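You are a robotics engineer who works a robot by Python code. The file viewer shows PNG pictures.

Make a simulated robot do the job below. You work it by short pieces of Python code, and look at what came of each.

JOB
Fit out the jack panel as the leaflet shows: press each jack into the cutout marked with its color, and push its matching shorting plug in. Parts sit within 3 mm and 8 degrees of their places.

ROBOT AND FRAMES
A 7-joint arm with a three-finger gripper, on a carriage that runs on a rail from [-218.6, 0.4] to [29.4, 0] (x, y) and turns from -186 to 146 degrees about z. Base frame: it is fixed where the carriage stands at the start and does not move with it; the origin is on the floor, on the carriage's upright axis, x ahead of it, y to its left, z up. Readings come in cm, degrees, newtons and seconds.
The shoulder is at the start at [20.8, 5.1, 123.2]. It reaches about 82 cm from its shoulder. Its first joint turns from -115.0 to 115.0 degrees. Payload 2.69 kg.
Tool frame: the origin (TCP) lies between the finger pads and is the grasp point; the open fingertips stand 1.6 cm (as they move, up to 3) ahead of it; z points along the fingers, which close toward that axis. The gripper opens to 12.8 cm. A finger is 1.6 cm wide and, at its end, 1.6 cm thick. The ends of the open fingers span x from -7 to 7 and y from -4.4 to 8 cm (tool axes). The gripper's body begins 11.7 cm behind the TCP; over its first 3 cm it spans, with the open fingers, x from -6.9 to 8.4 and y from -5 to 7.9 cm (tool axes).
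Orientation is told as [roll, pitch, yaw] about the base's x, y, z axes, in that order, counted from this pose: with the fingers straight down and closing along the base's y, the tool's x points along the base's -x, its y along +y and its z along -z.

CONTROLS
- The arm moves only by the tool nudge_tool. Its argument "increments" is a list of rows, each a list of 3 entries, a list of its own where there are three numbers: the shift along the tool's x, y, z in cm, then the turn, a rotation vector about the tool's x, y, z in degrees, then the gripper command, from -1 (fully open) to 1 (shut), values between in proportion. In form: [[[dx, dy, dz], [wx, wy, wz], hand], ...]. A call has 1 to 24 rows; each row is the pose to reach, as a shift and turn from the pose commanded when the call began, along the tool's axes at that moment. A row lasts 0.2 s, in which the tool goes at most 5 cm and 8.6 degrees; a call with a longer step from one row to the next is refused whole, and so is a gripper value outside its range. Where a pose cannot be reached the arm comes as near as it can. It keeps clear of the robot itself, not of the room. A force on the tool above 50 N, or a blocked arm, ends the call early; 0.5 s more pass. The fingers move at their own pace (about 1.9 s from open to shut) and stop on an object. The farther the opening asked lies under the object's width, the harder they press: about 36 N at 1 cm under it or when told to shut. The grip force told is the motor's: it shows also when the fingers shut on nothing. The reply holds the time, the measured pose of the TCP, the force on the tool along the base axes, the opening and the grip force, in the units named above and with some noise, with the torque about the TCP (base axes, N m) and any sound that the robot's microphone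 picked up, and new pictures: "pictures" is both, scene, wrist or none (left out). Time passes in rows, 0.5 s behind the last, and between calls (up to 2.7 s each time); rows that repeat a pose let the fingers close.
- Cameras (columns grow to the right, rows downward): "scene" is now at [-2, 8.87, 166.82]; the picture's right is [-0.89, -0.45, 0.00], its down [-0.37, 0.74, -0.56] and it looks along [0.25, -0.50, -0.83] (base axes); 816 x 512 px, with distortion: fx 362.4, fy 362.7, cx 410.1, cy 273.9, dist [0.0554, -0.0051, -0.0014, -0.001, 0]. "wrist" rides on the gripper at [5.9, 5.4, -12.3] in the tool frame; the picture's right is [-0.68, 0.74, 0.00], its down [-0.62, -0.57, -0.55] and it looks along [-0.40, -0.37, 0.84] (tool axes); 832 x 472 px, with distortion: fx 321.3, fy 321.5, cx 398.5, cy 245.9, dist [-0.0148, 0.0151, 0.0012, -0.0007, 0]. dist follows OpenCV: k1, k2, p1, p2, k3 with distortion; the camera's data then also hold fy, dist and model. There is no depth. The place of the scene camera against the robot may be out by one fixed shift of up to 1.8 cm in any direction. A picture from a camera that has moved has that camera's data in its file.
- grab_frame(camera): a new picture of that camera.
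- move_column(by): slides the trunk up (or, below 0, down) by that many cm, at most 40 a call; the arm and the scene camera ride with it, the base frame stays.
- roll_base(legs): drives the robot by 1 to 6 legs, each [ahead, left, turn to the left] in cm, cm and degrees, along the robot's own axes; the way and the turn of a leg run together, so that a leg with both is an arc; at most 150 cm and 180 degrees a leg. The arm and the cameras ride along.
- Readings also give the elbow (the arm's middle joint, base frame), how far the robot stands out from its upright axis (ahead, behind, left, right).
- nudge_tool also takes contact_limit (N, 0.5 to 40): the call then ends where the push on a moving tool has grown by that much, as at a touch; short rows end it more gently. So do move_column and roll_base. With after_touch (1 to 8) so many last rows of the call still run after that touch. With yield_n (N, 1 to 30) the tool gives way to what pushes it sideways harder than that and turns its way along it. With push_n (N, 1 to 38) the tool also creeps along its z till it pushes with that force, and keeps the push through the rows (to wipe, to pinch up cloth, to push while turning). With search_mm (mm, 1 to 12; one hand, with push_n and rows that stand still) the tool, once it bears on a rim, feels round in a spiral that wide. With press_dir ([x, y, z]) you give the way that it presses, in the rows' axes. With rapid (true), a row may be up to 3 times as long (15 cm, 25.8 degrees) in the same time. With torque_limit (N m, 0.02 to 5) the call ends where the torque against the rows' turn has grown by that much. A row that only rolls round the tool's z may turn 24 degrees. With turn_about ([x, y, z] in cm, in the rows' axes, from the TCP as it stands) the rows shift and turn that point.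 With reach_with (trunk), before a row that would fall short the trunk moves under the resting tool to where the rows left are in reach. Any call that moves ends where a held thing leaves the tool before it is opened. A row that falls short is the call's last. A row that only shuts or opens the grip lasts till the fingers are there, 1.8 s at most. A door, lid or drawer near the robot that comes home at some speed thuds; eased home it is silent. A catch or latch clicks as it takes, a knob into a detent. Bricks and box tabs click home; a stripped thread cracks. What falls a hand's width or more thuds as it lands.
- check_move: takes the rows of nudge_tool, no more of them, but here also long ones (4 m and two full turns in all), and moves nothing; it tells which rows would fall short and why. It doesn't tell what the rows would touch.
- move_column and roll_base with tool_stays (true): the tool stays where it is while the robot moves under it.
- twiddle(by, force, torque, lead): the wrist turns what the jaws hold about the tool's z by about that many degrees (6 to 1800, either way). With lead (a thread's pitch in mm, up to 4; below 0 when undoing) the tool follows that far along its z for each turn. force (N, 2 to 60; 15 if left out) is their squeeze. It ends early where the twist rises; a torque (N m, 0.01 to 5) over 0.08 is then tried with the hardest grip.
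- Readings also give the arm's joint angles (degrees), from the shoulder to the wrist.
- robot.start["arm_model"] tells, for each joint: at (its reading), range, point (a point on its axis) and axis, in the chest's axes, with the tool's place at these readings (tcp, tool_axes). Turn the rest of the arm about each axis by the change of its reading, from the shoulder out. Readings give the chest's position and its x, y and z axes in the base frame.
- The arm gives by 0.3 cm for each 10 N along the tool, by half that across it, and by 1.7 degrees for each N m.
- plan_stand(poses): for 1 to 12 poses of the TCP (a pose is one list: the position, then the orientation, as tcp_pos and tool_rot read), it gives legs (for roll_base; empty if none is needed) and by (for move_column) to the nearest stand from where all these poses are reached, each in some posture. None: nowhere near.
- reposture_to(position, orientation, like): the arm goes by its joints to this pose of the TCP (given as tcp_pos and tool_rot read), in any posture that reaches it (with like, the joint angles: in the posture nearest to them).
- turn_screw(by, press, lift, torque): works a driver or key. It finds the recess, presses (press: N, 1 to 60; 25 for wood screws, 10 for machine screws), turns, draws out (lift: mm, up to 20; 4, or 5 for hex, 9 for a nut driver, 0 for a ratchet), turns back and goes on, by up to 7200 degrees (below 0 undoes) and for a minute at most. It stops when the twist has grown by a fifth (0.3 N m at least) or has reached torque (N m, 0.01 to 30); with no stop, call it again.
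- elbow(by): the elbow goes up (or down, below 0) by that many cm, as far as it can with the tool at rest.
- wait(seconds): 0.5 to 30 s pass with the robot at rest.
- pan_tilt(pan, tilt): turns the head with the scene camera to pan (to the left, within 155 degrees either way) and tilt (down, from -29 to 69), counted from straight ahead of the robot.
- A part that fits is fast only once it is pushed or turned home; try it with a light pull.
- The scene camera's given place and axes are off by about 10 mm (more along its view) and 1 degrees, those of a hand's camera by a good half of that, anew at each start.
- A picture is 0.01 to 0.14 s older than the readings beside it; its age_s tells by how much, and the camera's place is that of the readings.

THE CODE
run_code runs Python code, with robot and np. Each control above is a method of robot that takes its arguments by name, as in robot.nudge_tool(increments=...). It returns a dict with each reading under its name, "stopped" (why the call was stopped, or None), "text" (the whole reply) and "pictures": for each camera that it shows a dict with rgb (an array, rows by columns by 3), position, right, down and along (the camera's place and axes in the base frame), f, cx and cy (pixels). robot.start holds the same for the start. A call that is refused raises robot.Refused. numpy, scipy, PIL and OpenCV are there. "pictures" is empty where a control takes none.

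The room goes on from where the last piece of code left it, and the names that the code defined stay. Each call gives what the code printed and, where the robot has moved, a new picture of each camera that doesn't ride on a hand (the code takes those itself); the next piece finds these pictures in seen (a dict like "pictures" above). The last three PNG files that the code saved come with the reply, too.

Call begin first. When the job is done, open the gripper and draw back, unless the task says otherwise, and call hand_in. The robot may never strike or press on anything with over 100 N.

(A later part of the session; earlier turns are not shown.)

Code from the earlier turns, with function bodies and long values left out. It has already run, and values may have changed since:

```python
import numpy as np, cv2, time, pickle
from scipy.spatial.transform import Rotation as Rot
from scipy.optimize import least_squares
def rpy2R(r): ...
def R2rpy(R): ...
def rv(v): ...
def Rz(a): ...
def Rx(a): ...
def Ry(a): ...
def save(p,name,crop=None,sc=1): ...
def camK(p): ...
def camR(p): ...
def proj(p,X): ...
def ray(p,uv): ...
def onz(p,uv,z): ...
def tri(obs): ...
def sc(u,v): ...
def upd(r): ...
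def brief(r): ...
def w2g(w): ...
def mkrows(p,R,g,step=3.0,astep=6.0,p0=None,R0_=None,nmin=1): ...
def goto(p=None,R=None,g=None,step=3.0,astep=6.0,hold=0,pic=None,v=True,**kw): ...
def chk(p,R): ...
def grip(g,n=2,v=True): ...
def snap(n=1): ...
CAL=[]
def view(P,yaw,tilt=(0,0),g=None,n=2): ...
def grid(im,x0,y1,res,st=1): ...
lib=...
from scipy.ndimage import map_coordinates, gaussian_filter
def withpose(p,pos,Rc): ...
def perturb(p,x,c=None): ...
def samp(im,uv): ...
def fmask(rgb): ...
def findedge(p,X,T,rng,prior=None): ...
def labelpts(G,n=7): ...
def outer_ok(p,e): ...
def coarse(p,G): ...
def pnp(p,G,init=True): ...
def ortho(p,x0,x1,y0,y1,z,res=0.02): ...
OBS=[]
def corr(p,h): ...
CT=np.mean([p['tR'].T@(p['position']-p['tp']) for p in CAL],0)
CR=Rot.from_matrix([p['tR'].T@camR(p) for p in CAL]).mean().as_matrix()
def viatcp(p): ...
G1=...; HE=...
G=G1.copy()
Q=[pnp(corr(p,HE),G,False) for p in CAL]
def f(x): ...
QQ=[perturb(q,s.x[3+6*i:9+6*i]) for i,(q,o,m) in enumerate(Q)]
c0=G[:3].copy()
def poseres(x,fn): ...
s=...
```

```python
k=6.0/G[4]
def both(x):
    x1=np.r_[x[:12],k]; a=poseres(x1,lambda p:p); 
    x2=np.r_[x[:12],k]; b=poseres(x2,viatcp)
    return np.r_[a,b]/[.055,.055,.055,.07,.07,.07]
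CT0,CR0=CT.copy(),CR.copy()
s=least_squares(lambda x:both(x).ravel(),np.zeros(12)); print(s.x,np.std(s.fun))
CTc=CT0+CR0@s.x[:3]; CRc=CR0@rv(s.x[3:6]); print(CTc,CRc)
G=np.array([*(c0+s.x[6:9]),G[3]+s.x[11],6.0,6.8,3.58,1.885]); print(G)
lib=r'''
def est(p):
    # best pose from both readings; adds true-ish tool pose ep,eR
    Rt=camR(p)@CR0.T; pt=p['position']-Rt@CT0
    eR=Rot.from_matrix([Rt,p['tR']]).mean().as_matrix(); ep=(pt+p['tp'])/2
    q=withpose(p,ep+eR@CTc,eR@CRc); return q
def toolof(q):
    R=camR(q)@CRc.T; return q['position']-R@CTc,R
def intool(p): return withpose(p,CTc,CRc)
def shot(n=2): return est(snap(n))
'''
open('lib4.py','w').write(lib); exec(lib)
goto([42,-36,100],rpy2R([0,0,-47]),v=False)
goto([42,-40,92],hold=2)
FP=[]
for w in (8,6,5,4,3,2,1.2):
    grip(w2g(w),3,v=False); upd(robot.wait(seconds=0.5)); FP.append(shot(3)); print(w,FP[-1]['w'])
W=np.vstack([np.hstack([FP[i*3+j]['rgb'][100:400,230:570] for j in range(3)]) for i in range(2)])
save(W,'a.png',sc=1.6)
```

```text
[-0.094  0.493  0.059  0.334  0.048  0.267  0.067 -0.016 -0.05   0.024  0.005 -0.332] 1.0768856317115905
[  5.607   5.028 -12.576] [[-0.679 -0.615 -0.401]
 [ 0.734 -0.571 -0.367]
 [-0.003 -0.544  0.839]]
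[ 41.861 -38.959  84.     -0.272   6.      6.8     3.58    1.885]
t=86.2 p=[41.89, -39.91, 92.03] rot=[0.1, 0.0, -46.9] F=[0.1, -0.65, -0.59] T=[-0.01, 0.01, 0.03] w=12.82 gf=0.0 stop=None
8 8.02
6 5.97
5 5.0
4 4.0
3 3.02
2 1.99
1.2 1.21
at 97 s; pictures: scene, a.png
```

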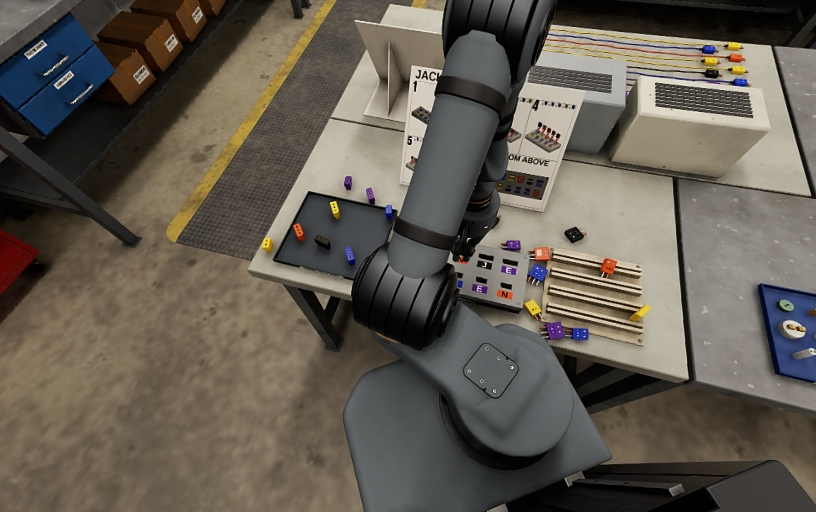

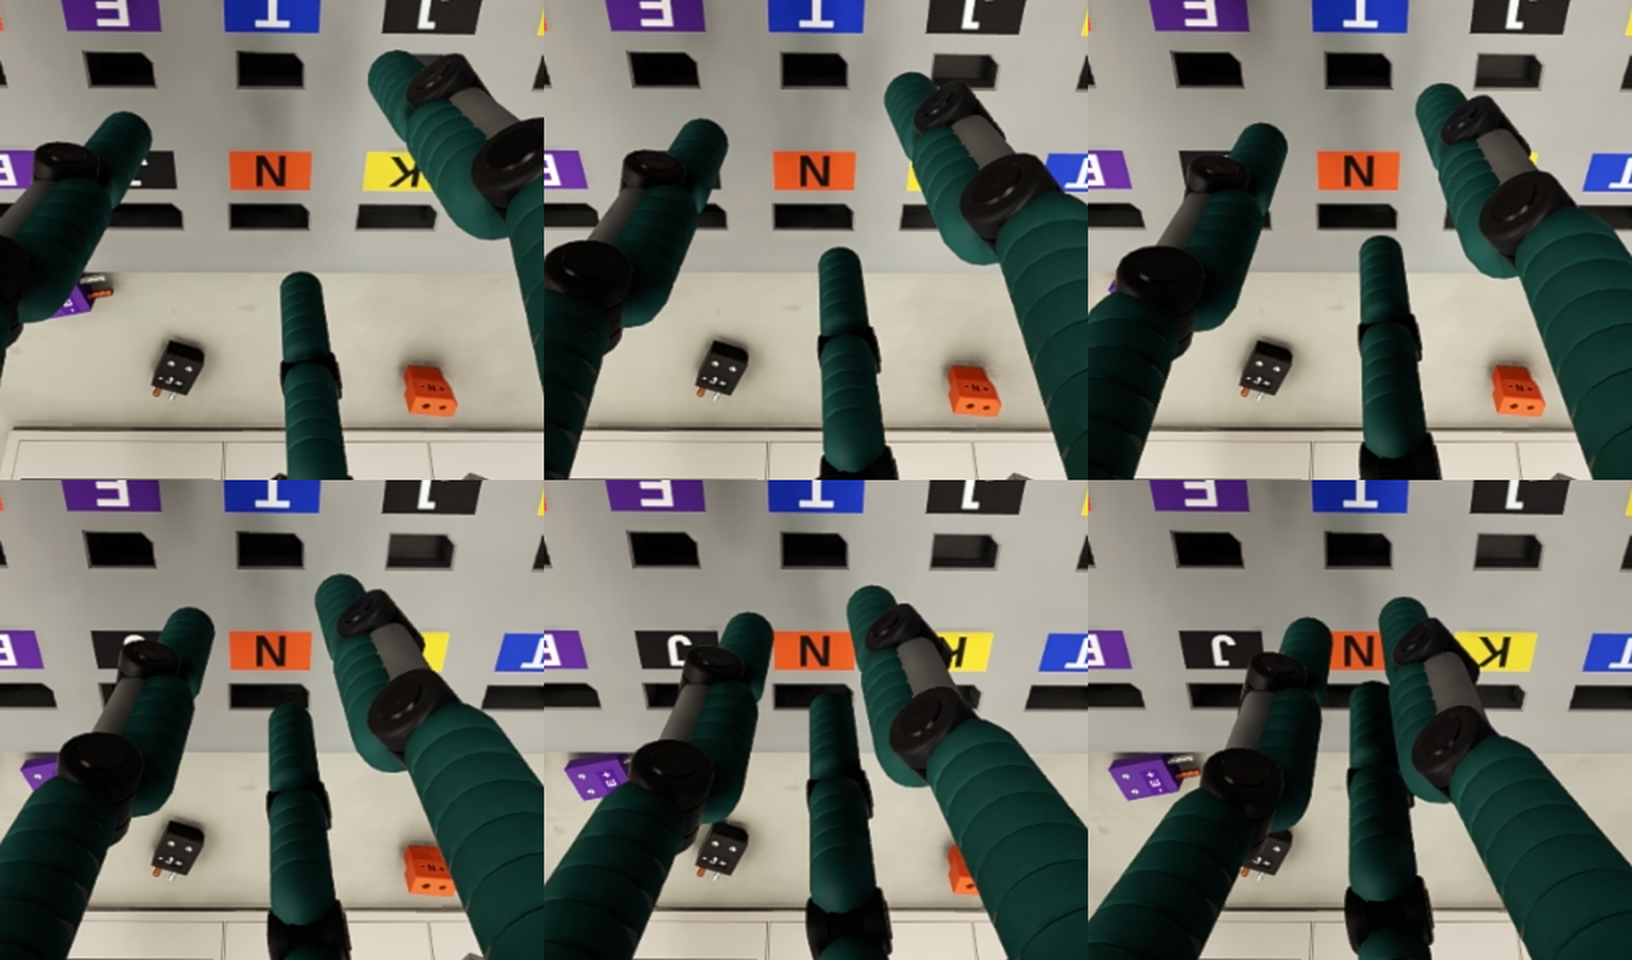

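```python
FA=np.radians([90,210,330])
def capres(d,o,c,ax,L=2.5):
    # distance between rays (o,d) and segment c .. c-L*ax
    s=np.linspace(0,L,51); P=c[None]-s[:,None]*ax[None]-o
    D=np.linalg.norm(np.cross(d[:,None,:],P[None]),axis=2); return D.min(1),s[D.argmin(1)]
def outline(p):
    a=p['rgb'].astype(np.float32); up=cv2.resize(a,None,fx=4,fy=4,interpolation=cv2.INTER_CUBIC)
    m=(up[...,0]<85)&(up.sum(2)<420)
    g=(up[...,1]>up[...,0]*1.6+6)&(up[...,1]>up[...,2]*0.9)
    cs,_=cv2.findContours(m.astype(np.uint8),cv2.RETR_LIST,cv2.CHAIN_APPROX_NONE); c=np.vstack([k[:,0] for k in cs])[::3]
    gd=cv2.dilate(cv2.erode(g.astype(np.uint8),np.ones((5,5))),np.ones((15,15)))>0
    c=c[gd[c[:,1],c[:,0]]]; return (c+0.5)/4-0.5
OL=[outline(p) for p in FP]
def fmodel(x,w,k):
    a=FA[k]+np.radians(x[2]); u=np.array([np.cos(a),np.sin(a),0])
    c=np.array([x[0],x[1],x[3]+x[4]*(w-3)+x[5]*(w-3)**2])+u*(w/2+0.8+x[6])
    t=np.radians(x[7]+x[8]*(w-3)); return c,np.array([0,0,np.cos(t)])+u*np.sin(t)
x=np.array([0,0,0,2.0,0,0,0,0,0,0.8])
for thr in (0.6,0.3,0.15,0.08,0.06):
    sel=[]
    for p,ol in zip(FP,OL):
        d=ray(intool(p),ol)
        for k in range(3):
            c,ax=fmodel(x,p['w'],k); D,sv=capres(d,CTc,c,ax); ok=(np.abs(D-x[9])<thr)&(sv<(2.0 if k==1 else 1.0)); sel.append((d[ok],p['w'],k))
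    def f(x): return np.concatenate([capres(d,CTc,*fmodel(x,w,k))[0]-x[9] for d,w,k in sel if len(d)])
    s=least_squares(f,x,loss='cauchy',f_scale=thr/4); x=s.x; print(x,np.median(np.abs(s.fun)),len(s.fun))
XF=x.copy()
def drawcaps(p,im,sc,off,x=XF):
    for k in range(3):
        c,ax=fmodel(x,p['w'],k); v=c-CTc; v/=np.linalg.norm(v); a=np.cross(v,[0,0,1]); a/=np.linalg.norm(a); b=np.cross(v,a)
        th=np.linspace(0,2*np.pi,40); uv=proj(intool(p),c+x[9]*(np.cos(th)[:,None]*a+np.sin(th)[:,None]*b))
        for u in ((uv-off+0.5)*sc-0.5): cv2.circle(im,tuple(np.round(u).astype(int)),1,(255,0,255),-1)
    return im
W=np.hstack([drawcaps(FP[i],cv2.resize(FP[i]['rgb'][130:300,290:490],None,fx=4,fy=4,interpolation=cv2.INTER_CUBIC),4,np.array([290,130])) for i in (2,4)]); save(W,'a.png')
```

```text
[ 0.018  0.068  0.166  2.42   0.037 -0.016 -0.039 -2.196  0.255  0.764] 0.009178295223266408 1547
[-0.006  0.042  0.18   2.493  0.043 -0.017 -0.023 -1.976  0.157  0.764] 0.007566355600102992 1377
[-0.011  0.037  0.179  2.509  0.048 -0.018 -0.019 -1.828  0.107  0.764] 0.007308975697762454 1364
[-0.011  0.037  0.178  2.513  0.051 -0.019 -0.019 -1.763  0.071  0.763] 0.007054937704573716 1354
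[-0.009  0.038  0.179  2.511  0.052 -0.019 -0.019 -1.7    0.03   0.762] 0.006972808274258835 1348
at 97 s; pictures: a.png
```

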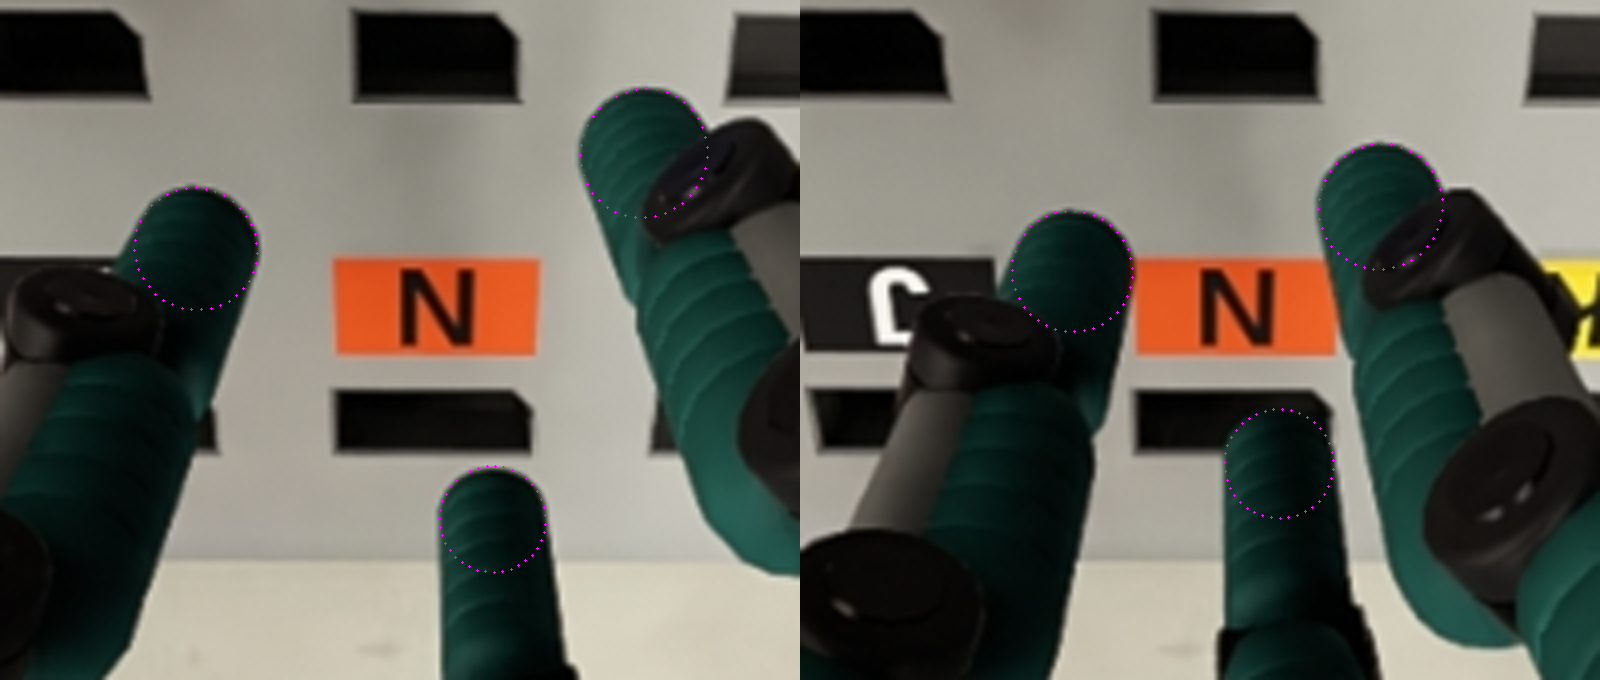

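```python
goto([42,-40,97],v=False)
def view(P,yaw,tilt=(0,0),g=None,n=3):
    R=rv([tilt[0],tilt[1],0])@rpy2R([0,0,yaw])
    r=goto(P,R,g=g,hold=4,v=False)
    if r['stopped'] or 'reach' in r['text']: print(brief(r))
    r=upd(robot.wait(seconds=0.5))
    return shot(n)
def cropat(p,X,half=60,sc=5):
    u=np.round(proj(p,X)[0]).astype(int); im=np.pad(p['rgb'],((300,300),(300,300),(0,0)))
    x0,y0=u[0]-half,u[1]-half; x0=int(np.clip(x0,-299,1100-2*half)); y0=int(np.clip(y0,-299,750-2*half))
    c=im[y0+300:y0+300+2*half,x0+300:x0+300+2*half]
    return cv2.resize(c,None,fx=sc,fy=sc,interpolation=cv2.INTER_CUBIC),np.array([x0,y0])
goto([70,-38,97],g=w2g(10),v=False)
VB=[view([70,-38,89],y) for y in (-47,43,-137)]
save(np.hstack([cropat(p,[69.7,-37.2,82.3],55,5)[0] for p in VB]),'a.png')
save(VB[0],'b.png',sc=1.8)
for p in VB: print(cropat(p,[69.7,-37.2,82.3],55,5)[1])
```

```text
[340 115]
[356 119]
[331 130]
at 115 s; pictures: scene, a.png, b.png
```

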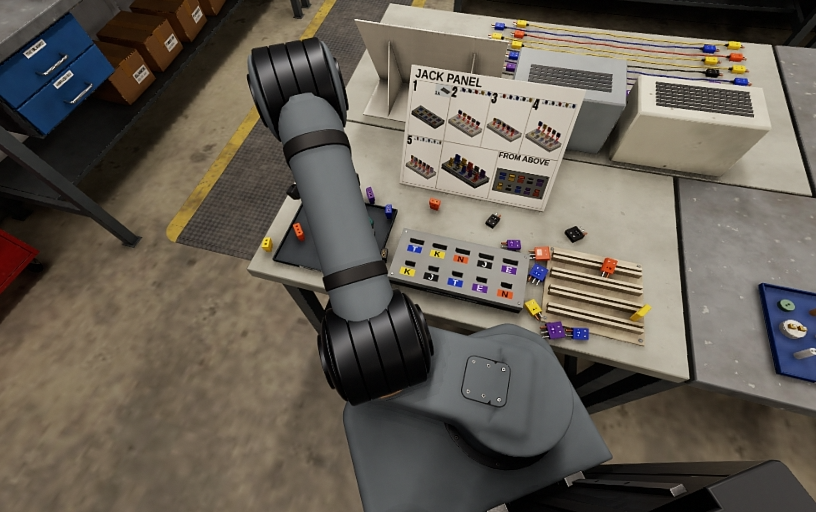

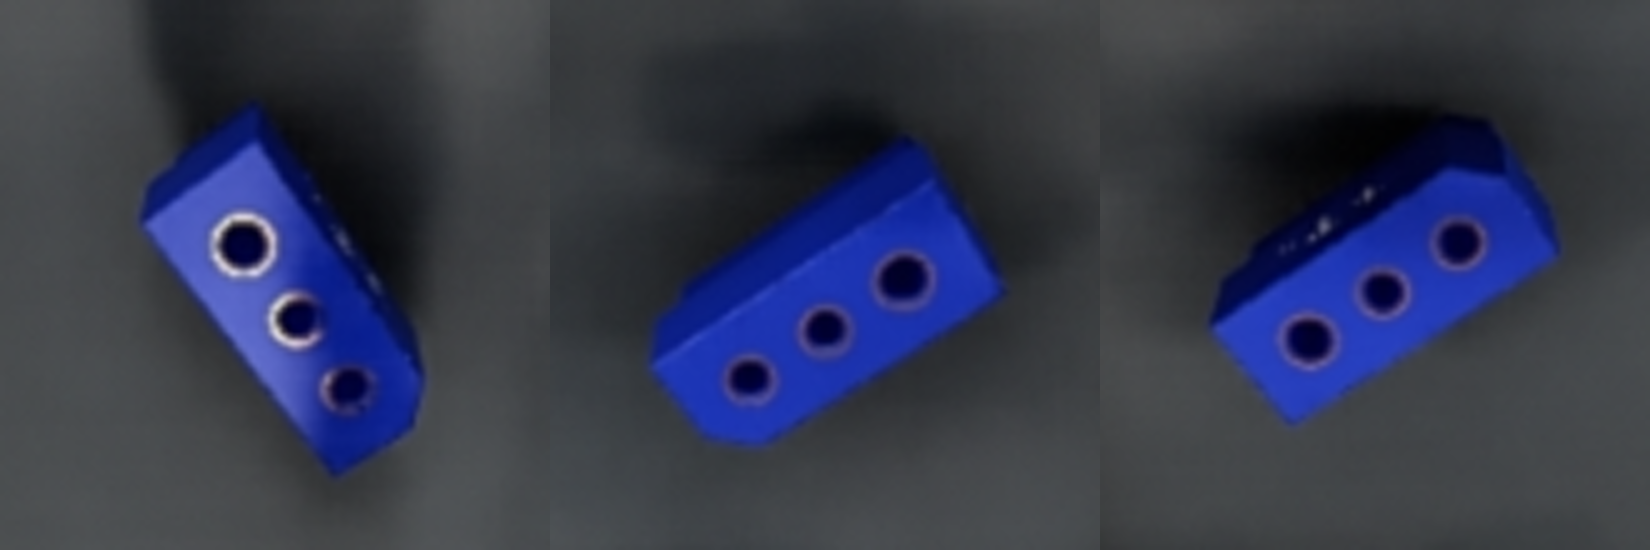

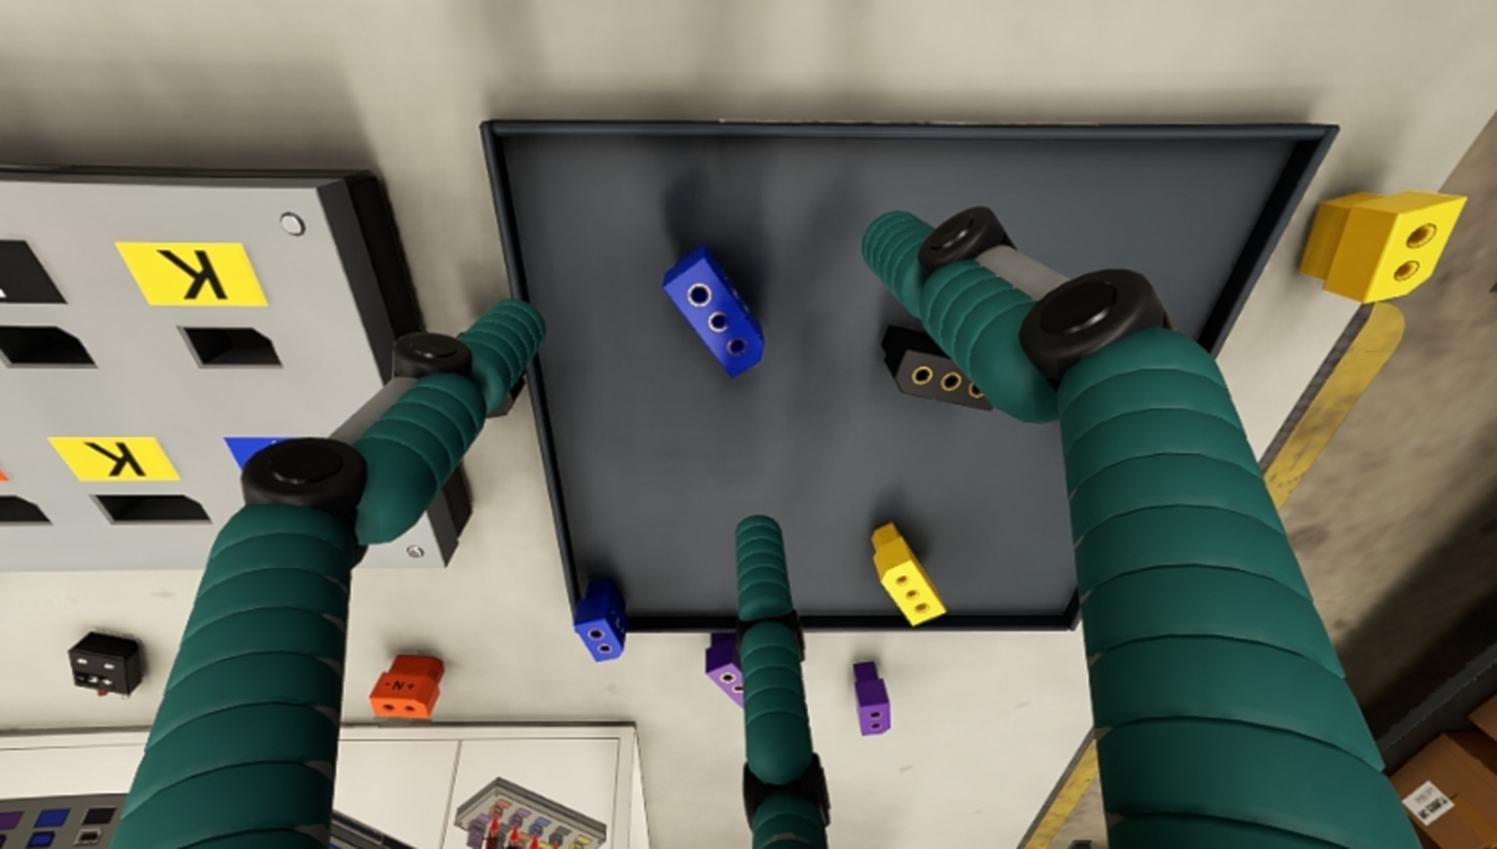

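```python
offs=[np.array([340,115]),np.array([356,119]),np.array([331,130])]
def px(i,u,v): return offs[i]+(np.array([u-550*i,v])+0.5)/5-0.5
pts={'big':[(243,244),(904,279),(1309,340)],'mid':[(297,319),(825,330),(1382,292)],'small':[(347,388),(749,379),(1458,242)],
 'c_mm':[(141,221),(932,178),(1293,426)],'c_mp':[(254,141),(1007,292),(1209,324)],'c_pm':[(336,477),(651,368),(1560,254)],'ch1':[(417,424),(704,438),(1507,175)],'ch2':[(420,378),(762,445),(1446,167)]}
XP={}
for k,v in pts.items():
    X,e=tri([(VB[i],px(i,*v[i])) for i in range(3)]); XP[k]=X; print(k,X,np.round(e,1))
print(np.linalg.norm(XP['c_mm']-XP['c_pm']),np.linalg.norm(XP['c_mm']-XP['c_mp']),np.linalg.norm(XP['big']-XP['small']))
# side view: camera faces the jack's back face
goto([70,-38,92],rpy2R([0,0,-47]),v=False)
V1=view([66,-36,89.5],15,tilt=(-15,-28),g=w2g(10))
V2=view([62,-32,90],0,tilt=(0,0),g=w2g(10))
save(V1,'a.png',sc=1.8); save(np.hstack([cropat(p,[69.7,-37.2,82.3],55,6)[0] for p in (V1,V2)]),'b.png')
for p in (V1,V2): print(cropat(p,[69.7,-37.2,82.3],55,5)[1])
```

```text
big [ 69.294 -36.372  83.389] [0.5 1.  0.6]
mid [ 69.931 -37.283  83.401] [0.6 0.9 0.6]
small [ 70.562 -38.188  83.387] [0.6 0.8 0.6]
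c_mm [ 68.104 -36.115  83.361] [0.4 1.1 0.7]
c_mp [ 69.458 -35.161  83.364] [1.2 1.4 0.9]
c_pm [ 70.431 -39.394  83.395] [0.4 1.  0.7]
ch1 [ 71.403 -38.735  83.322] [0.4 0.5 0.7]
ch2 [ 71.459 -38.039  83.387] [0.8 0.9 0.8]
4.021296494314379 1.656610673198184 2.215627170422281
[355 109]
[362 229]
at 126 s; pictures: scene, a.png, b.png
```

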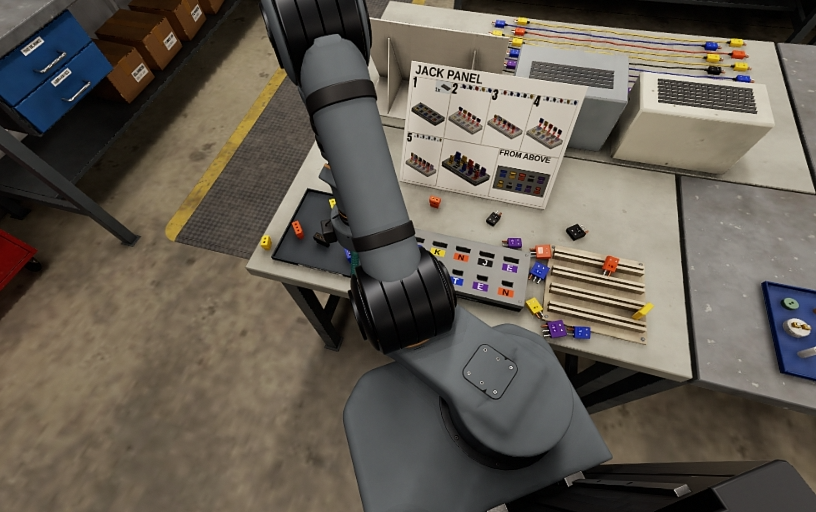

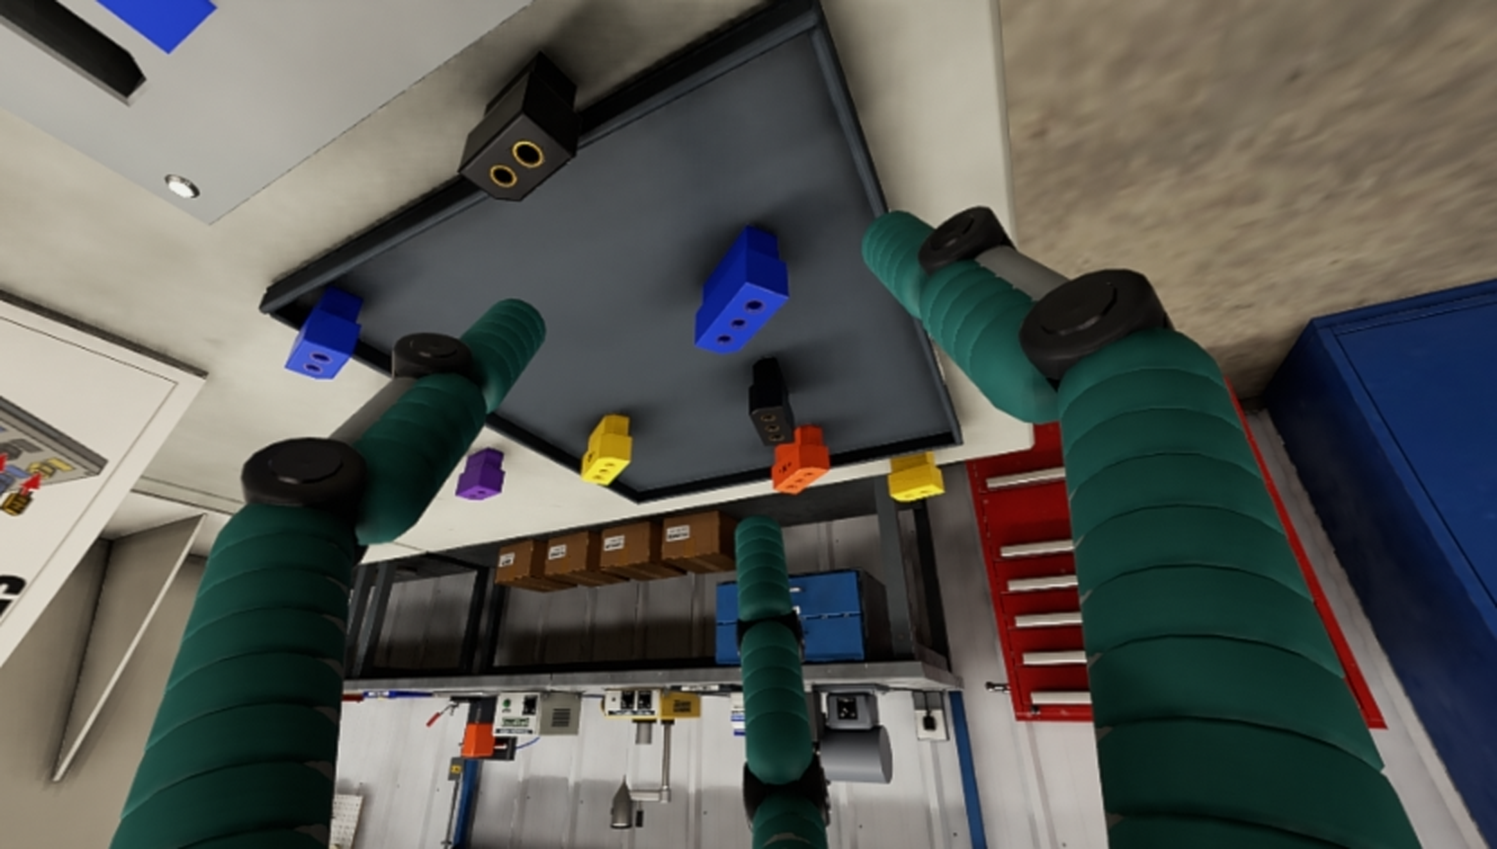

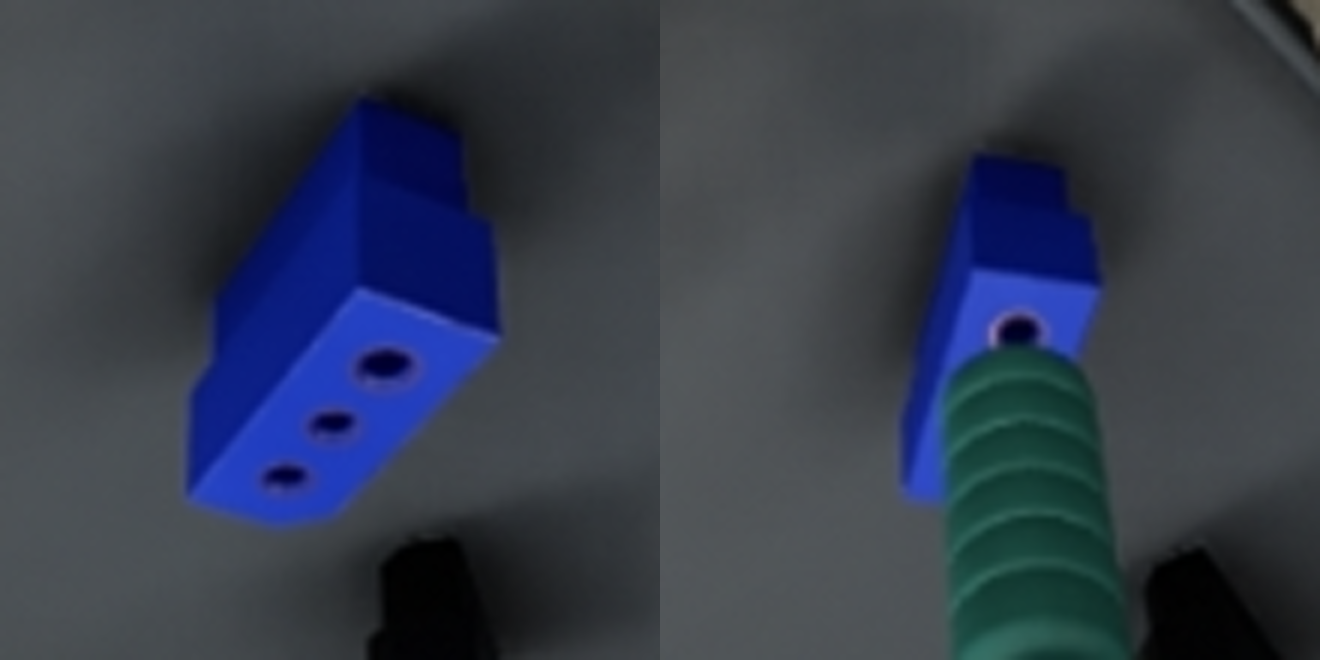

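```python
def px1(u,v): return np.array([355,109])+(np.array([u,v])+0.5)/6-0.5
c=XP['mid']; ax=XP['small']-XP['big']; th=np.degrees(np.arctan2(ax[1],ax[0])); print(th)
Rj=Rz(th)
def JW(X): return np.atleast_2d(X)@Rj.T+c
obs=np.array([px1(*a) for a in [(360,287),(500,340),(188,495),(385,364),(331,423),(284,476),(491,222),(192,394),(363,97),(459,132),(217,297)]])
def mod(x):
    hh,H,sw,st=x[6:]
    return JW(np.array([[-2,-.825,0],[-2,.825,0],[2,-.825,0],[-1.11,0,0],[0,0,0],[1.11,0,0],[-2,.825,-hh],[2,-.825,-hh],[-sw/2,-st/2,-H],[-sw/2,st/2,-H],[sw/2,-st/2,-H]]))
s=least_squares(lambda x:np.r_[(proj(perturb(V1,x[:6]),mod(x))-obs).ravel(),x[:3]/0.2,x[3:6]/0.2],np.r_[np.zeros(6),1.8,3.3,3.6,1.25]); print(s.x,s.fun.round(1))
goto([60,-42,97],rpy2R([0,0,-47]),g=1,v=False)
goto([45,-53,90],v=False); goto([45,-53,84.5],hold=3)
p=shot(); print(toolof(p)[0])
r=goto([45,-53,82],step=0.15,contact_limit=3)
r=upd(robot.wait(seconds=1)); print(brief(r)); p=shot(); print(toolof(p)[0])
goto([45,-53,90],v=False)
goto([45,-40.2,90],v=False);goto([45,-40.2,88],hold=2,v=False)
p=shot(); q,o,m=pnp(p,G,False); print(toolof(p)[0],toolof(q)[0],m,o[0].sum())
r=goto([45,-40.2,86],step=0.12,contact_limit=3)
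r=upd(robot.wait(seconds=1)); print(brief(r));p=shot(); q,o,m=pnp(p,G,False); print(toolof(p)[0],toolof(q)[0],m,o[0].sum())
goto([45,-40.2,92],v=False)
```

```text
-55.070782728207774
[ 0.049 -0.007  0.037 -0.003 -0.016  0.003  1.513  2.872  3.601  1.185] [-0.3  0.2 -0.2 -0.3 -0.1  0.3  0.   0.   0.5 -0.1  0.4 -0.   0.1  0.5 -0.3 -0.5  0.1 -0.3 -0.2  0.3 -0.   0.   0.2 -0.   0.2 -0.  -0.1  0. ]
t=131.2 p=[45.3, -53.21, 84.53] rot=[0.0, 0.0, -46.9] F=[0.25, -0.4, -0.65] T=[-0.01, 0.0, 0.0] w=0.24 gf=36.2 stop=None
[ 45.23  -53.133  84.505]
t=134.9 p=[44.91, -52.8, 82.69] rot=[0.0, 0.0, -46.9] F=[-0.4, 0.5, 1.0] T=[0.0, 0.0, 0.02] w=0.24 gf=36.3 stop=stopped in row 16: the force on the tool changed by as much as was asked; the commanded pose now lies on the row's line, as far along as the tool got | stopped in row 16: the force on the tool changed by as much as was asked; the commanded pose now lies on the row's line, as far along as the tool got
t=135.9 p=[44.91, -52.81, 82.69] rot=[0.0, 0.0, -46.9] F=[0.03, -0.01, 0.27] T=[0.01, -0.02, -0.02] w=0.24 gf=35.5 stop=None
[ 44.89  -52.85   82.627]
[ 44.908 -40.104  88.092] [ 44.839 -40.15   88.103] 0.09816909188981512 199
t=143.2 p=[45.11, -40.18, 86.72] rot=[-0.1, 0.1, -46.7] F=[0.0, 0.3, -0.2] T=[-0.05, -0.02, -0.01] w=0.24 gf=35.3 stop=stopped in row 16: the force on the tool changed by as much as was asked; the commanded pose now lies on the row's line, as far along as the tool got | stopped in row 16: the force on the tool changed by as much as was asked; the commanded pose now lies on the row's line, as far along as the tool got
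t=144.2 p=[45.11, -40.19, 86.72] rot=[-0.1, 0.1, -46.8] F=[-0.23, 0.4, 0.21] T=[-0.03, 0.04, 0.02] w=0.24 gf=35.8 stop=None
[ 45.175 -40.104  86.725] [ 45.021 -40.096  86.654] 0.10288340864185672 198
at 145 s; pictures: scene
```

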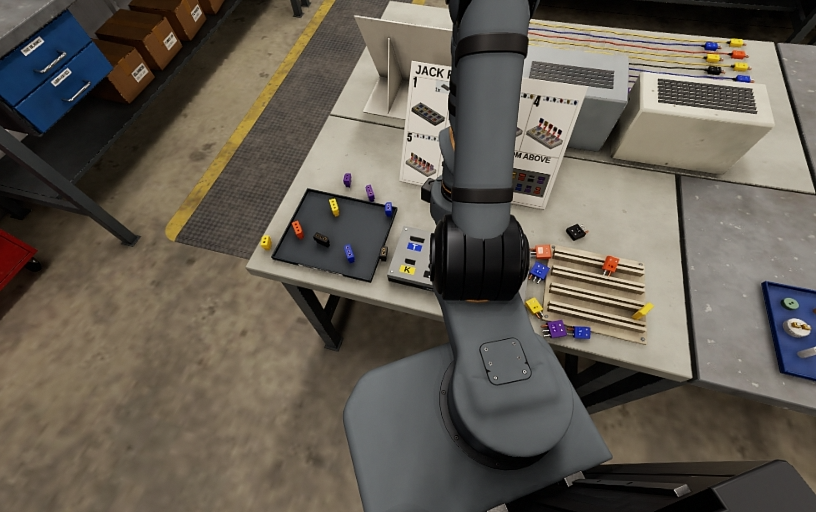

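```python
QQ=[pnp(est(p),G,False)[0] for p in CAL]
RG=Rz(G[3])
def PW(X): return np.atleast_2d(np.array(X,float))@RG.T+G[:3]
def orthoF(p,Rm,t,w,h,res=0.01):
    xs=np.arange(-w/2,w/2+1e-6,res); ys=np.arange(h/2,-h/2-1e-6,-res); X,Y=np.meshgrid(xs,ys)
    uv=proj(p,np.c_[X.ravel(),Y.ravel(),np.zeros(X.size)]@Rm.T+t).astype(np.float32)
    ok=(uv[:,0]>1)&(uv[:,0]<830)&(uv[:,1]>1)&(uv[:,1]<470)
    return cv2.remap(p['rgb'],uv[:,0].reshape(X.shape),uv[:,1].reshape(X.shape),cv2.INTER_CUBIC),ok.all()
out=[]
for j in range(2):
    ims=[]
    for q in QQ:
        for i in range(5):
            im,ok=orthoF(q,RG,PW([(i-2)*6,(0.5-j)*6.8-2.4,0])[0],5,2.4)
            if ok and not fmask(im).any() and im[:15].mean()>120: ims.append(im/im[:15].mean()*170)
    m=np.mean(ims,0); out.append(m); print(len(ims))
    g=m.mean(2)
    for pr,c0_ in ((g[125:160].mean(0),250),(g[:,170:300].mean(1),120)):
        for lev in (150,110,70):
            k=np.where(pr<lev)[0]; print(lev,(k[0]-c0_)/100,(k[-1]-c0_)/100,'size',(k[-1]-k[0])/100,'c',((k[-1]+k[0])/2-c0_)/100)
j3=np.mean([orthoF(p,Rj,XP['mid'],5,2.4)[0] for p in VB[1:2]],0)
save(np.clip(np.vstack(out+[j3]),0,255).astype(np.uint8),'a.png',sc=2)
```

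```text
45
150 -1.4 1.38 size 2.78 c -0.01
110 -1.34 1.31 size 2.65 c -0.015
70 -1.28 1.26 size 2.54 c -0.01
150 -0.72 0.77 size 1.49 c 0.025
110 -0.67 0.71 size 1.38 c 0.02
70 -0.63 0.65 size 1.28 c 0.01
51
150 -1.97 1.92 size 3.89 c -0.025
110 -1.91 1.86 size 3.77 c -0.025
70 -1.84 1.81 size 3.65 c -0.015
150 -0.76 0.75 size 1.51 c -0.005
110 -0.71 0.68 size 1.39 c -0.015
70 -0.67 0.61 size 1.28 c -0.03
at 145 s; pictures: a.png
```

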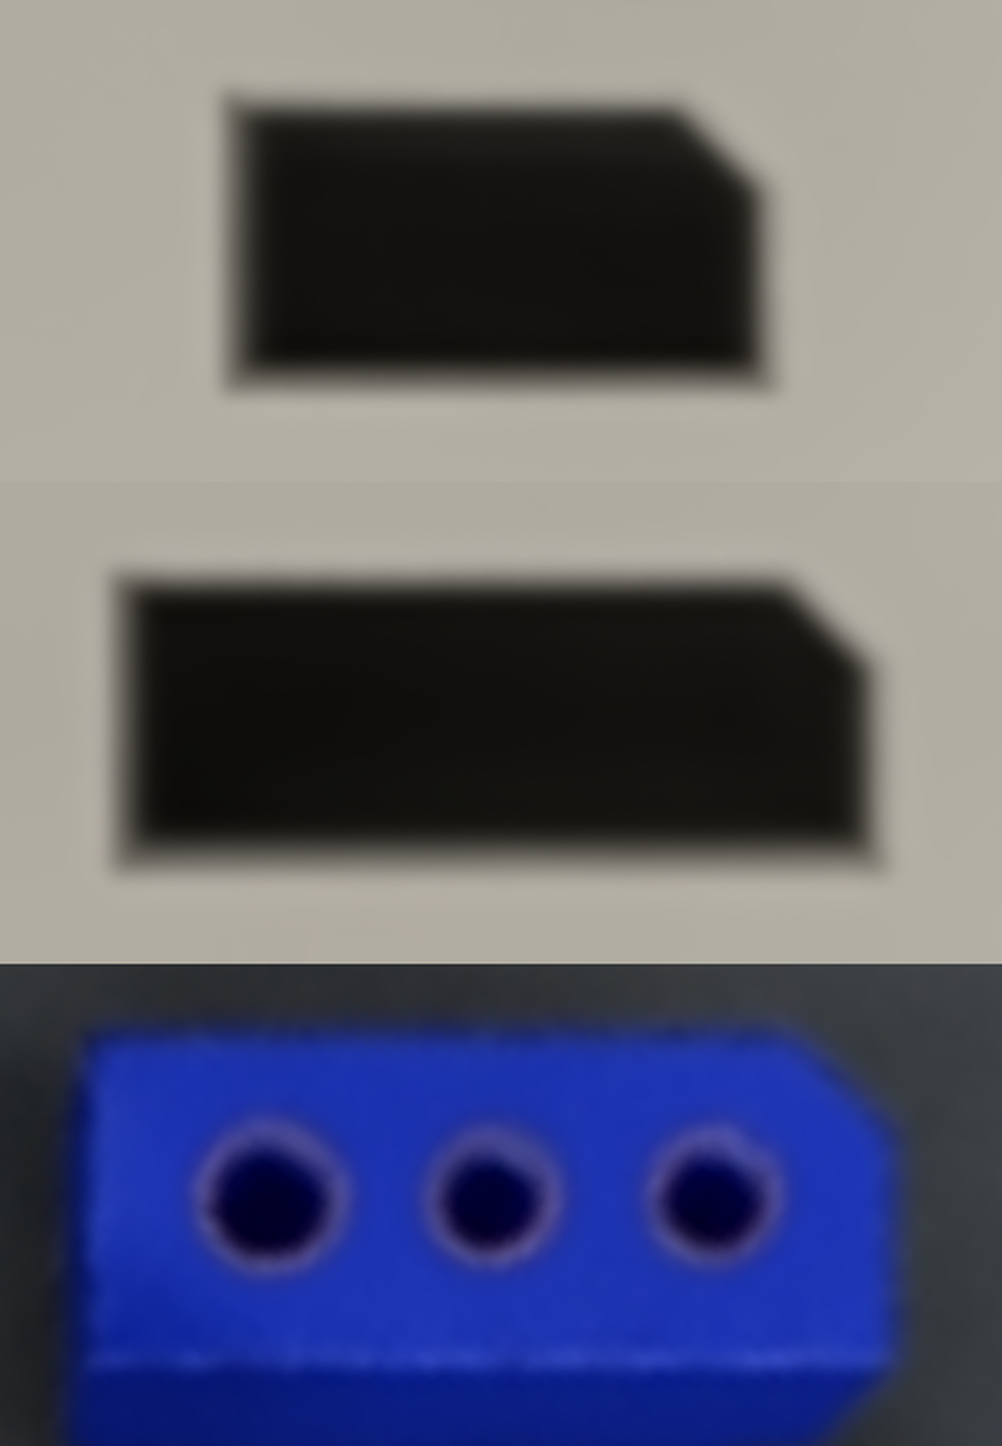

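```python
lib=r'''
def prism(poly,z0,z1):
    poly=np.array(poly,float); n=len(poly); N=[[0,0,1],[0,0,-1]]; D=[z1,-z0]; E=[]
    for i in range(n):
        a,b=poly[i],poly[(i+1)%n]; t=(b-a)/np.linalg.norm(b-a); nn=np.array([t[1],-t[0],0]); N.append(nn); D.append(nn[:2]@a)
        E+=[(np.r_[a,z1],np.r_[b,z1]),(np.r_[a,z0],np.r_[b,z0]),(np.r_[a,z0],np.r_[a,z1])]
    return dict(N=np.array(N,float),D=np.array(D,float),E=E)
def keyed(w,t,c): return [[-w/2,-t/2],[w/2,-t/2],[w/2,t/2-c],[w/2-c,t/2],[-w/2,t/2]]
def build(prs,circ=(),pins=(),sp=0.14,skip=None):
    X=[];T=[];K=[]
    for k,pr in enumerate(prs):
        for a,b in pr['E']:
            if skip and skip(k,a,b): continue
            L=np.linalg.norm(b-a)
            if L<0.3: continue
            for s in np.linspace(0.12,L-0.12,max(2,int(L/sp))): X.append(a+(b-a)*s/L);T.append((b-a)/L);K.append(k)
    for c,r,u,v in circ:
        for a in np.linspace(0,2*np.pi,14,endpoint=False):
            X.append(np.array(c)+r*(np.cos(a)*np.array(u)+np.sin(a)*np.array(v))); T.append(-np.sin(a)*np.array(u)+np.cos(a)*np.array(v)); K.append(10)
    return dict(X=np.array(X,float),T=np.array(T,float),K=np.array(K),prs=prs,pins=pins)
def jackmodel(n,stem=True):
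    w=2.54+1.11*(n-2)
    prs=[prism(keyed(w+0.37,1.64,0.5),-1.5,0)]+([prism(keyed(w-0.03,1.22,0.4),-2.9,-1.5)] if stem else [])
    circ=[([(i-(n-1)/2)*1.11,0,0.005],0.385 if i==0 else 0.345,[1,0,0],[0,1,0]) for i in range(n)]
    return build(prs,circ,skip=lambda k,a,b:k==1 and a[2]>-1.6 and b[2]>-1.6)
JM={2:jackmodel(2),3:jackmodel(3)}; JH={2:jackmodel(2,False),3:jackmodel(3,False)}
def hidden(prs,X,o):
    d=o-X; h=np.zeros(len(X),bool)
    for pr in prs:
        num=(pr['D']-0.012)[None]-X@pr['N'].T; den=d@pr['N'].T
        with np.errstate(divide='ignore',invalid='ignore'): t=num/den
        lo=np.where(den<0,t,-np.inf).max(1); hi=np.where(den>0,t,np.inf).min(1)
        h|=(np.maximum(lo,0)<np.minimum(hi,1))
    return h
def fingerocc(p,Xw,m=0.12):
    tp,tR=toolof(p); X=(Xw-tp)@tR; d=X-CTc; L=np.linalg.norm(d,axis=1); d=d/L[:,None]; h=np.zeros(len(X),bool)
    for k in range(3):
        c,ax=fmodel(XF,p['w'],k); u=np.array([np.cos(FA[k]),np.sin(FA[k]),0])
        for s in np.arange(0,6,0.25):
            P=c-s*ax-CTc; rad=0.77+m+(0.25 if s>1.6 else 0)
            D=np.linalg.norm(np.cross(d,P),axis=1); t=d@P
            h|=(D<rad)&(t-np.sqrt(np.maximum(rad**2-D**2,0))<L+0.1)
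    return h
def visible(p,M,t,R):
    o=R.T@(p['position']-t); X=M['X'];T=M['T'];K=M['K']
    for c0,c1,r in M['pins']:
        c0=np.array(c0);c1=np.array(c1); a=(c1-c0)/np.linalg.norm(c1-c0); nn=np.cross(a,o-c0); nn/=np.linalg.norm(nn)
        for sg in (-1,1):
            s=np.linspace(0,1,7)[:,None]; X=np.vstack([X,c0+s*(c1-c0)+sg*r*nn]); T=np.vstack([T,np.tile(a,(7,1))]); K=np.r_[K,[20]*7]
    v=~hidden(M['prs'],X,o); Xw=X@R.T+t
    if 'w' in p and not p.get('nof'):
        v&=~fingerocc(p,Xw)
        if 'fm' not in p: p['fm']=fmask(p['rgb'])
        uv=proj(p,Xw).round().astype(int); v&=~p['fm'][np.clip(uv[:,1],0,471),np.clip(uv[:,0],0,831)]
    return X[v],T[v],K[v]
def prep(p):
    if 'f32' not in p: p['f32']=(np.sqrt(p['rgb'].astype(np.float32)+6)*16)
    return p
def fit(ps,M,t,R,sig=(1,1,1,10,10,10),rngs=(3,2,1.5,1.2),t0=None,R0p=None,gmin=4):
    # sig: prior (cm, deg) in world axes
    t=np.array(t,float); t0=t.copy() if t0 is None else t0; Rp=R.copy() if R0p is None else R0p; sig=np.array(sig,float)
    for rng in rngs:
        D=[]
        for p in ps:
            prep(p); X,T,K=visible(p,M,t,R)
            if len(X)<4: continue
            e,n,g=findedge(p,X@R.T+t,T@R.T,rng,prior=rng*0.8); ok=g>gmin
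            D.append((p,X[ok],e[ok],n[ok],np.sqrt(np.clip(g[ok]/20,0.1,1))))
        def f(x):
            Rn=rv(x[3:])@R; tn=t+x[:3]
            r=np.concatenate([((proj(p,X@Rn.T+tn)-e)*n).sum(1) for p,X,e,n,w in D]); return r,tn,Rn
        w=np.concatenate([d[4] for d in D]); x=np.zeros(6)
        for it in range(3):
            ww=w/np.sqrt(1+(f(x)[0]/(0.3*rng))**2)
            def g_(x):
                r,tn,Rn=f(x); return np.r_[r*ww/0.8,(tn-t0)/sig[:3],Rot.from_matrix(Rn@Rp.T).as_rotvec(degrees=True)/sig[3:]]
            s=least_squares(g_,x,method='lm'); x=s.x
        r,t,R=f(x)
    return t,R,dict(n=len(r),med=round(float(np.median(np.abs(r))),2),inl=round(float(np.mean(np.abs(r)<0.6)),2))
def gradim(p):
    if 'gr' not in p:
        im=cv2.GaussianBlur(prep(p)['f32'],(0,0),0.9)
        p['gr']=(cv2.Sobel(im,cv2.CV_32F,1,0)/8,cv2.Sobel(im,cv2.CV_32F,0,1)/8)
    return p['gr']
def search(p,M,t,R,rad=0.8,angs=(0,),st=0.07):
    gx,gy=gradim(p); best=[]; xs=np.arange(-rad,rad+1e-6,st); d=np.array([[a,b,0] for a in xs for b in xs])
    for a in angs:
        Ra=Rz(a)@R; X,T,K=visible(p,M,t,Ra); Xw=X@Ra.T+t; uv=proj(p,Xw); tt=proj(p,Xw+0.01*T@Ra.T)-uv; tt/=np.linalg.norm(tt,axis=1)[:,None]
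        Jx=(proj(p,Xw+[.1,0,0])-uv)*10; Jy=(proj(p,Xw+[0,.1,0])-uv)*10
        U=np.round(uv[None]+d[:,0,None,None]*Jx[None]+d[:,1,None,None]*Jy[None]).astype(int); u=np.clip(U[...,0],0,831); v=np.clip(U[...,1],0,471)
        g=np.linalg.norm(-gx[v,u]*tt[None,:,1,None]+gy[v,u]*tt[None,:,0,None],axis=2); sc=np.sqrt(np.minimum(g,25)).mean(1)
        i=sc.argmax(); best.append((sc[i],a,t+d[i],Ra))
    best.sort(key=lambda b:-b[0]); return best[0][2],best[0][3],best[0][0]
def cropat(p,X,half=60,sc=5):
    u=np.round(proj(p,X)[0]).astype(int); im=np.pad(p['rgb'],((300,300),(300,300),(0,0)))
    x0,y0=u[0]-half,u[1]-half; x0=int(np.clip(x0,-299,1100-2*half)); y0=int(np.clip(y0,-299,750-2*half))
    c=im[y0+300:y0+300+2*half,x0+300:x0+300+2*half]
    return cv2.resize(c,None,fx=sc,fy=sc,interpolation=cv2.INTER_CUBIC),np.array([x0,y0])
def overlay(p,items,c=None,half=55,sc=4,gam=0.75):
    c=items[0][1] if c is None else c; im,off=cropat(p,c,half,sc); im=(255*(im/255.)**gam).astype(np.uint8)
    for k,(M,t,R) in enumerate(items):
        X,T,K=visible(p,M,t,R)
        if len(X):
            for u in (proj(p,X@R.T+t)-off+0.5)*sc-0.5: cv2.circle(im,tuple(np.round(u*16).astype(int)),14,[(0,255,0),(0,255,255),(255,0,255)][k%3],-1,cv2.LINE_AA,4)
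    return im
def ang(R): return float(np.degrees(np.arctan2(R[1,0],R[0,0])))
def view(P,yaw,tilt=(0,0),g=None,n=3):
    R=rv([tilt[0],tilt[1],0])@rpy2R([0,0,yaw])
    r=goto(P,R,g=g,hold=4,v=False)
    if r['stopped'] or 'reach' in r['text']: print(brief(r))
    return shot(n)
def PW(X): return np.atleast_2d(np.array(X,float))@Rz(G[3]).T+G[:3]
SLOT={}
for i,c in enumerate(['orange','purple','blue','black','yellow']): SLOT[c+'2']=PW([(i-2)*6,3.4-2.39,0])[0]
for i,c in enumerate(['purple','black','orange','yellow','blue']): SLOT[c+'3']=PW([(i-2)*6,-3.4-2.41,0])[0]
'''
open('lib5.py','w').write(lib); exec(lib)
t0=time.time(); ims=[]
for p in VB+[V1]:
    t,R,sc_=search(p,JM[3],np.array([69.8,-37.0,83.4]),Rz(-50),angs=range(-12,13,3))
    t,R,inf=fit([p],JM[3],t,R,sig=(1,1,1,0.1,0.1,10)); print(t,ang(R),inf,sc_); ims.append(overlay(p,[(JM[3],t,R)],half=50))
save(np.hstack(ims),'a.png'); print(time.time()-t0); print(SLOT)
```

```text
[ 69.93  -37.282  83.471] -55.269143206595075 {'n': 213, 'med': 0.22, 'inl': 0.95} 4.311155171271879
[ 69.871 -37.239  83.54 ] -54.99483747677665 {'n': 195, 'med': 0.21, 'inl': 0.97} 4.136786250759876
[ 69.992 -37.307  83.486] -54.89736240590988 {'n': 223, 'med': 0.17, 'inl': 0.94} 4.045802053333616
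[ 69.686 -37.181  83.543] -54.58121061446377 {'n': 212, 'med': 0.25, 'inl': 0.92} 3.9477576789737188
3.6269397735595703
{'orange2': array([ 29.865, -37.892,  84.   ]), 'purple2': array([ 35.865, -37.92 ,  84.   ]), 'blue2': array([ 41.865, -37.949,  84.   ]), 'black2': array([ 47.865, -37.977,  84.   ]), 'yellow2': array([ 53.865, -38.006,  84.   ]), 'purple3': array([ 29.833, -44.711,  84.   ]), 'black3': array([ 35.833, -44.74 ,  84.   ]), 'orange3': array([ 41.833, -44.769,  84.   ]), 'yellow3': array([ 47.833, -44.797,  84.   ]), 'blue3': array([ 53.833, -44.826,  84.   ])}
at 145 s; pictures: a.png
```

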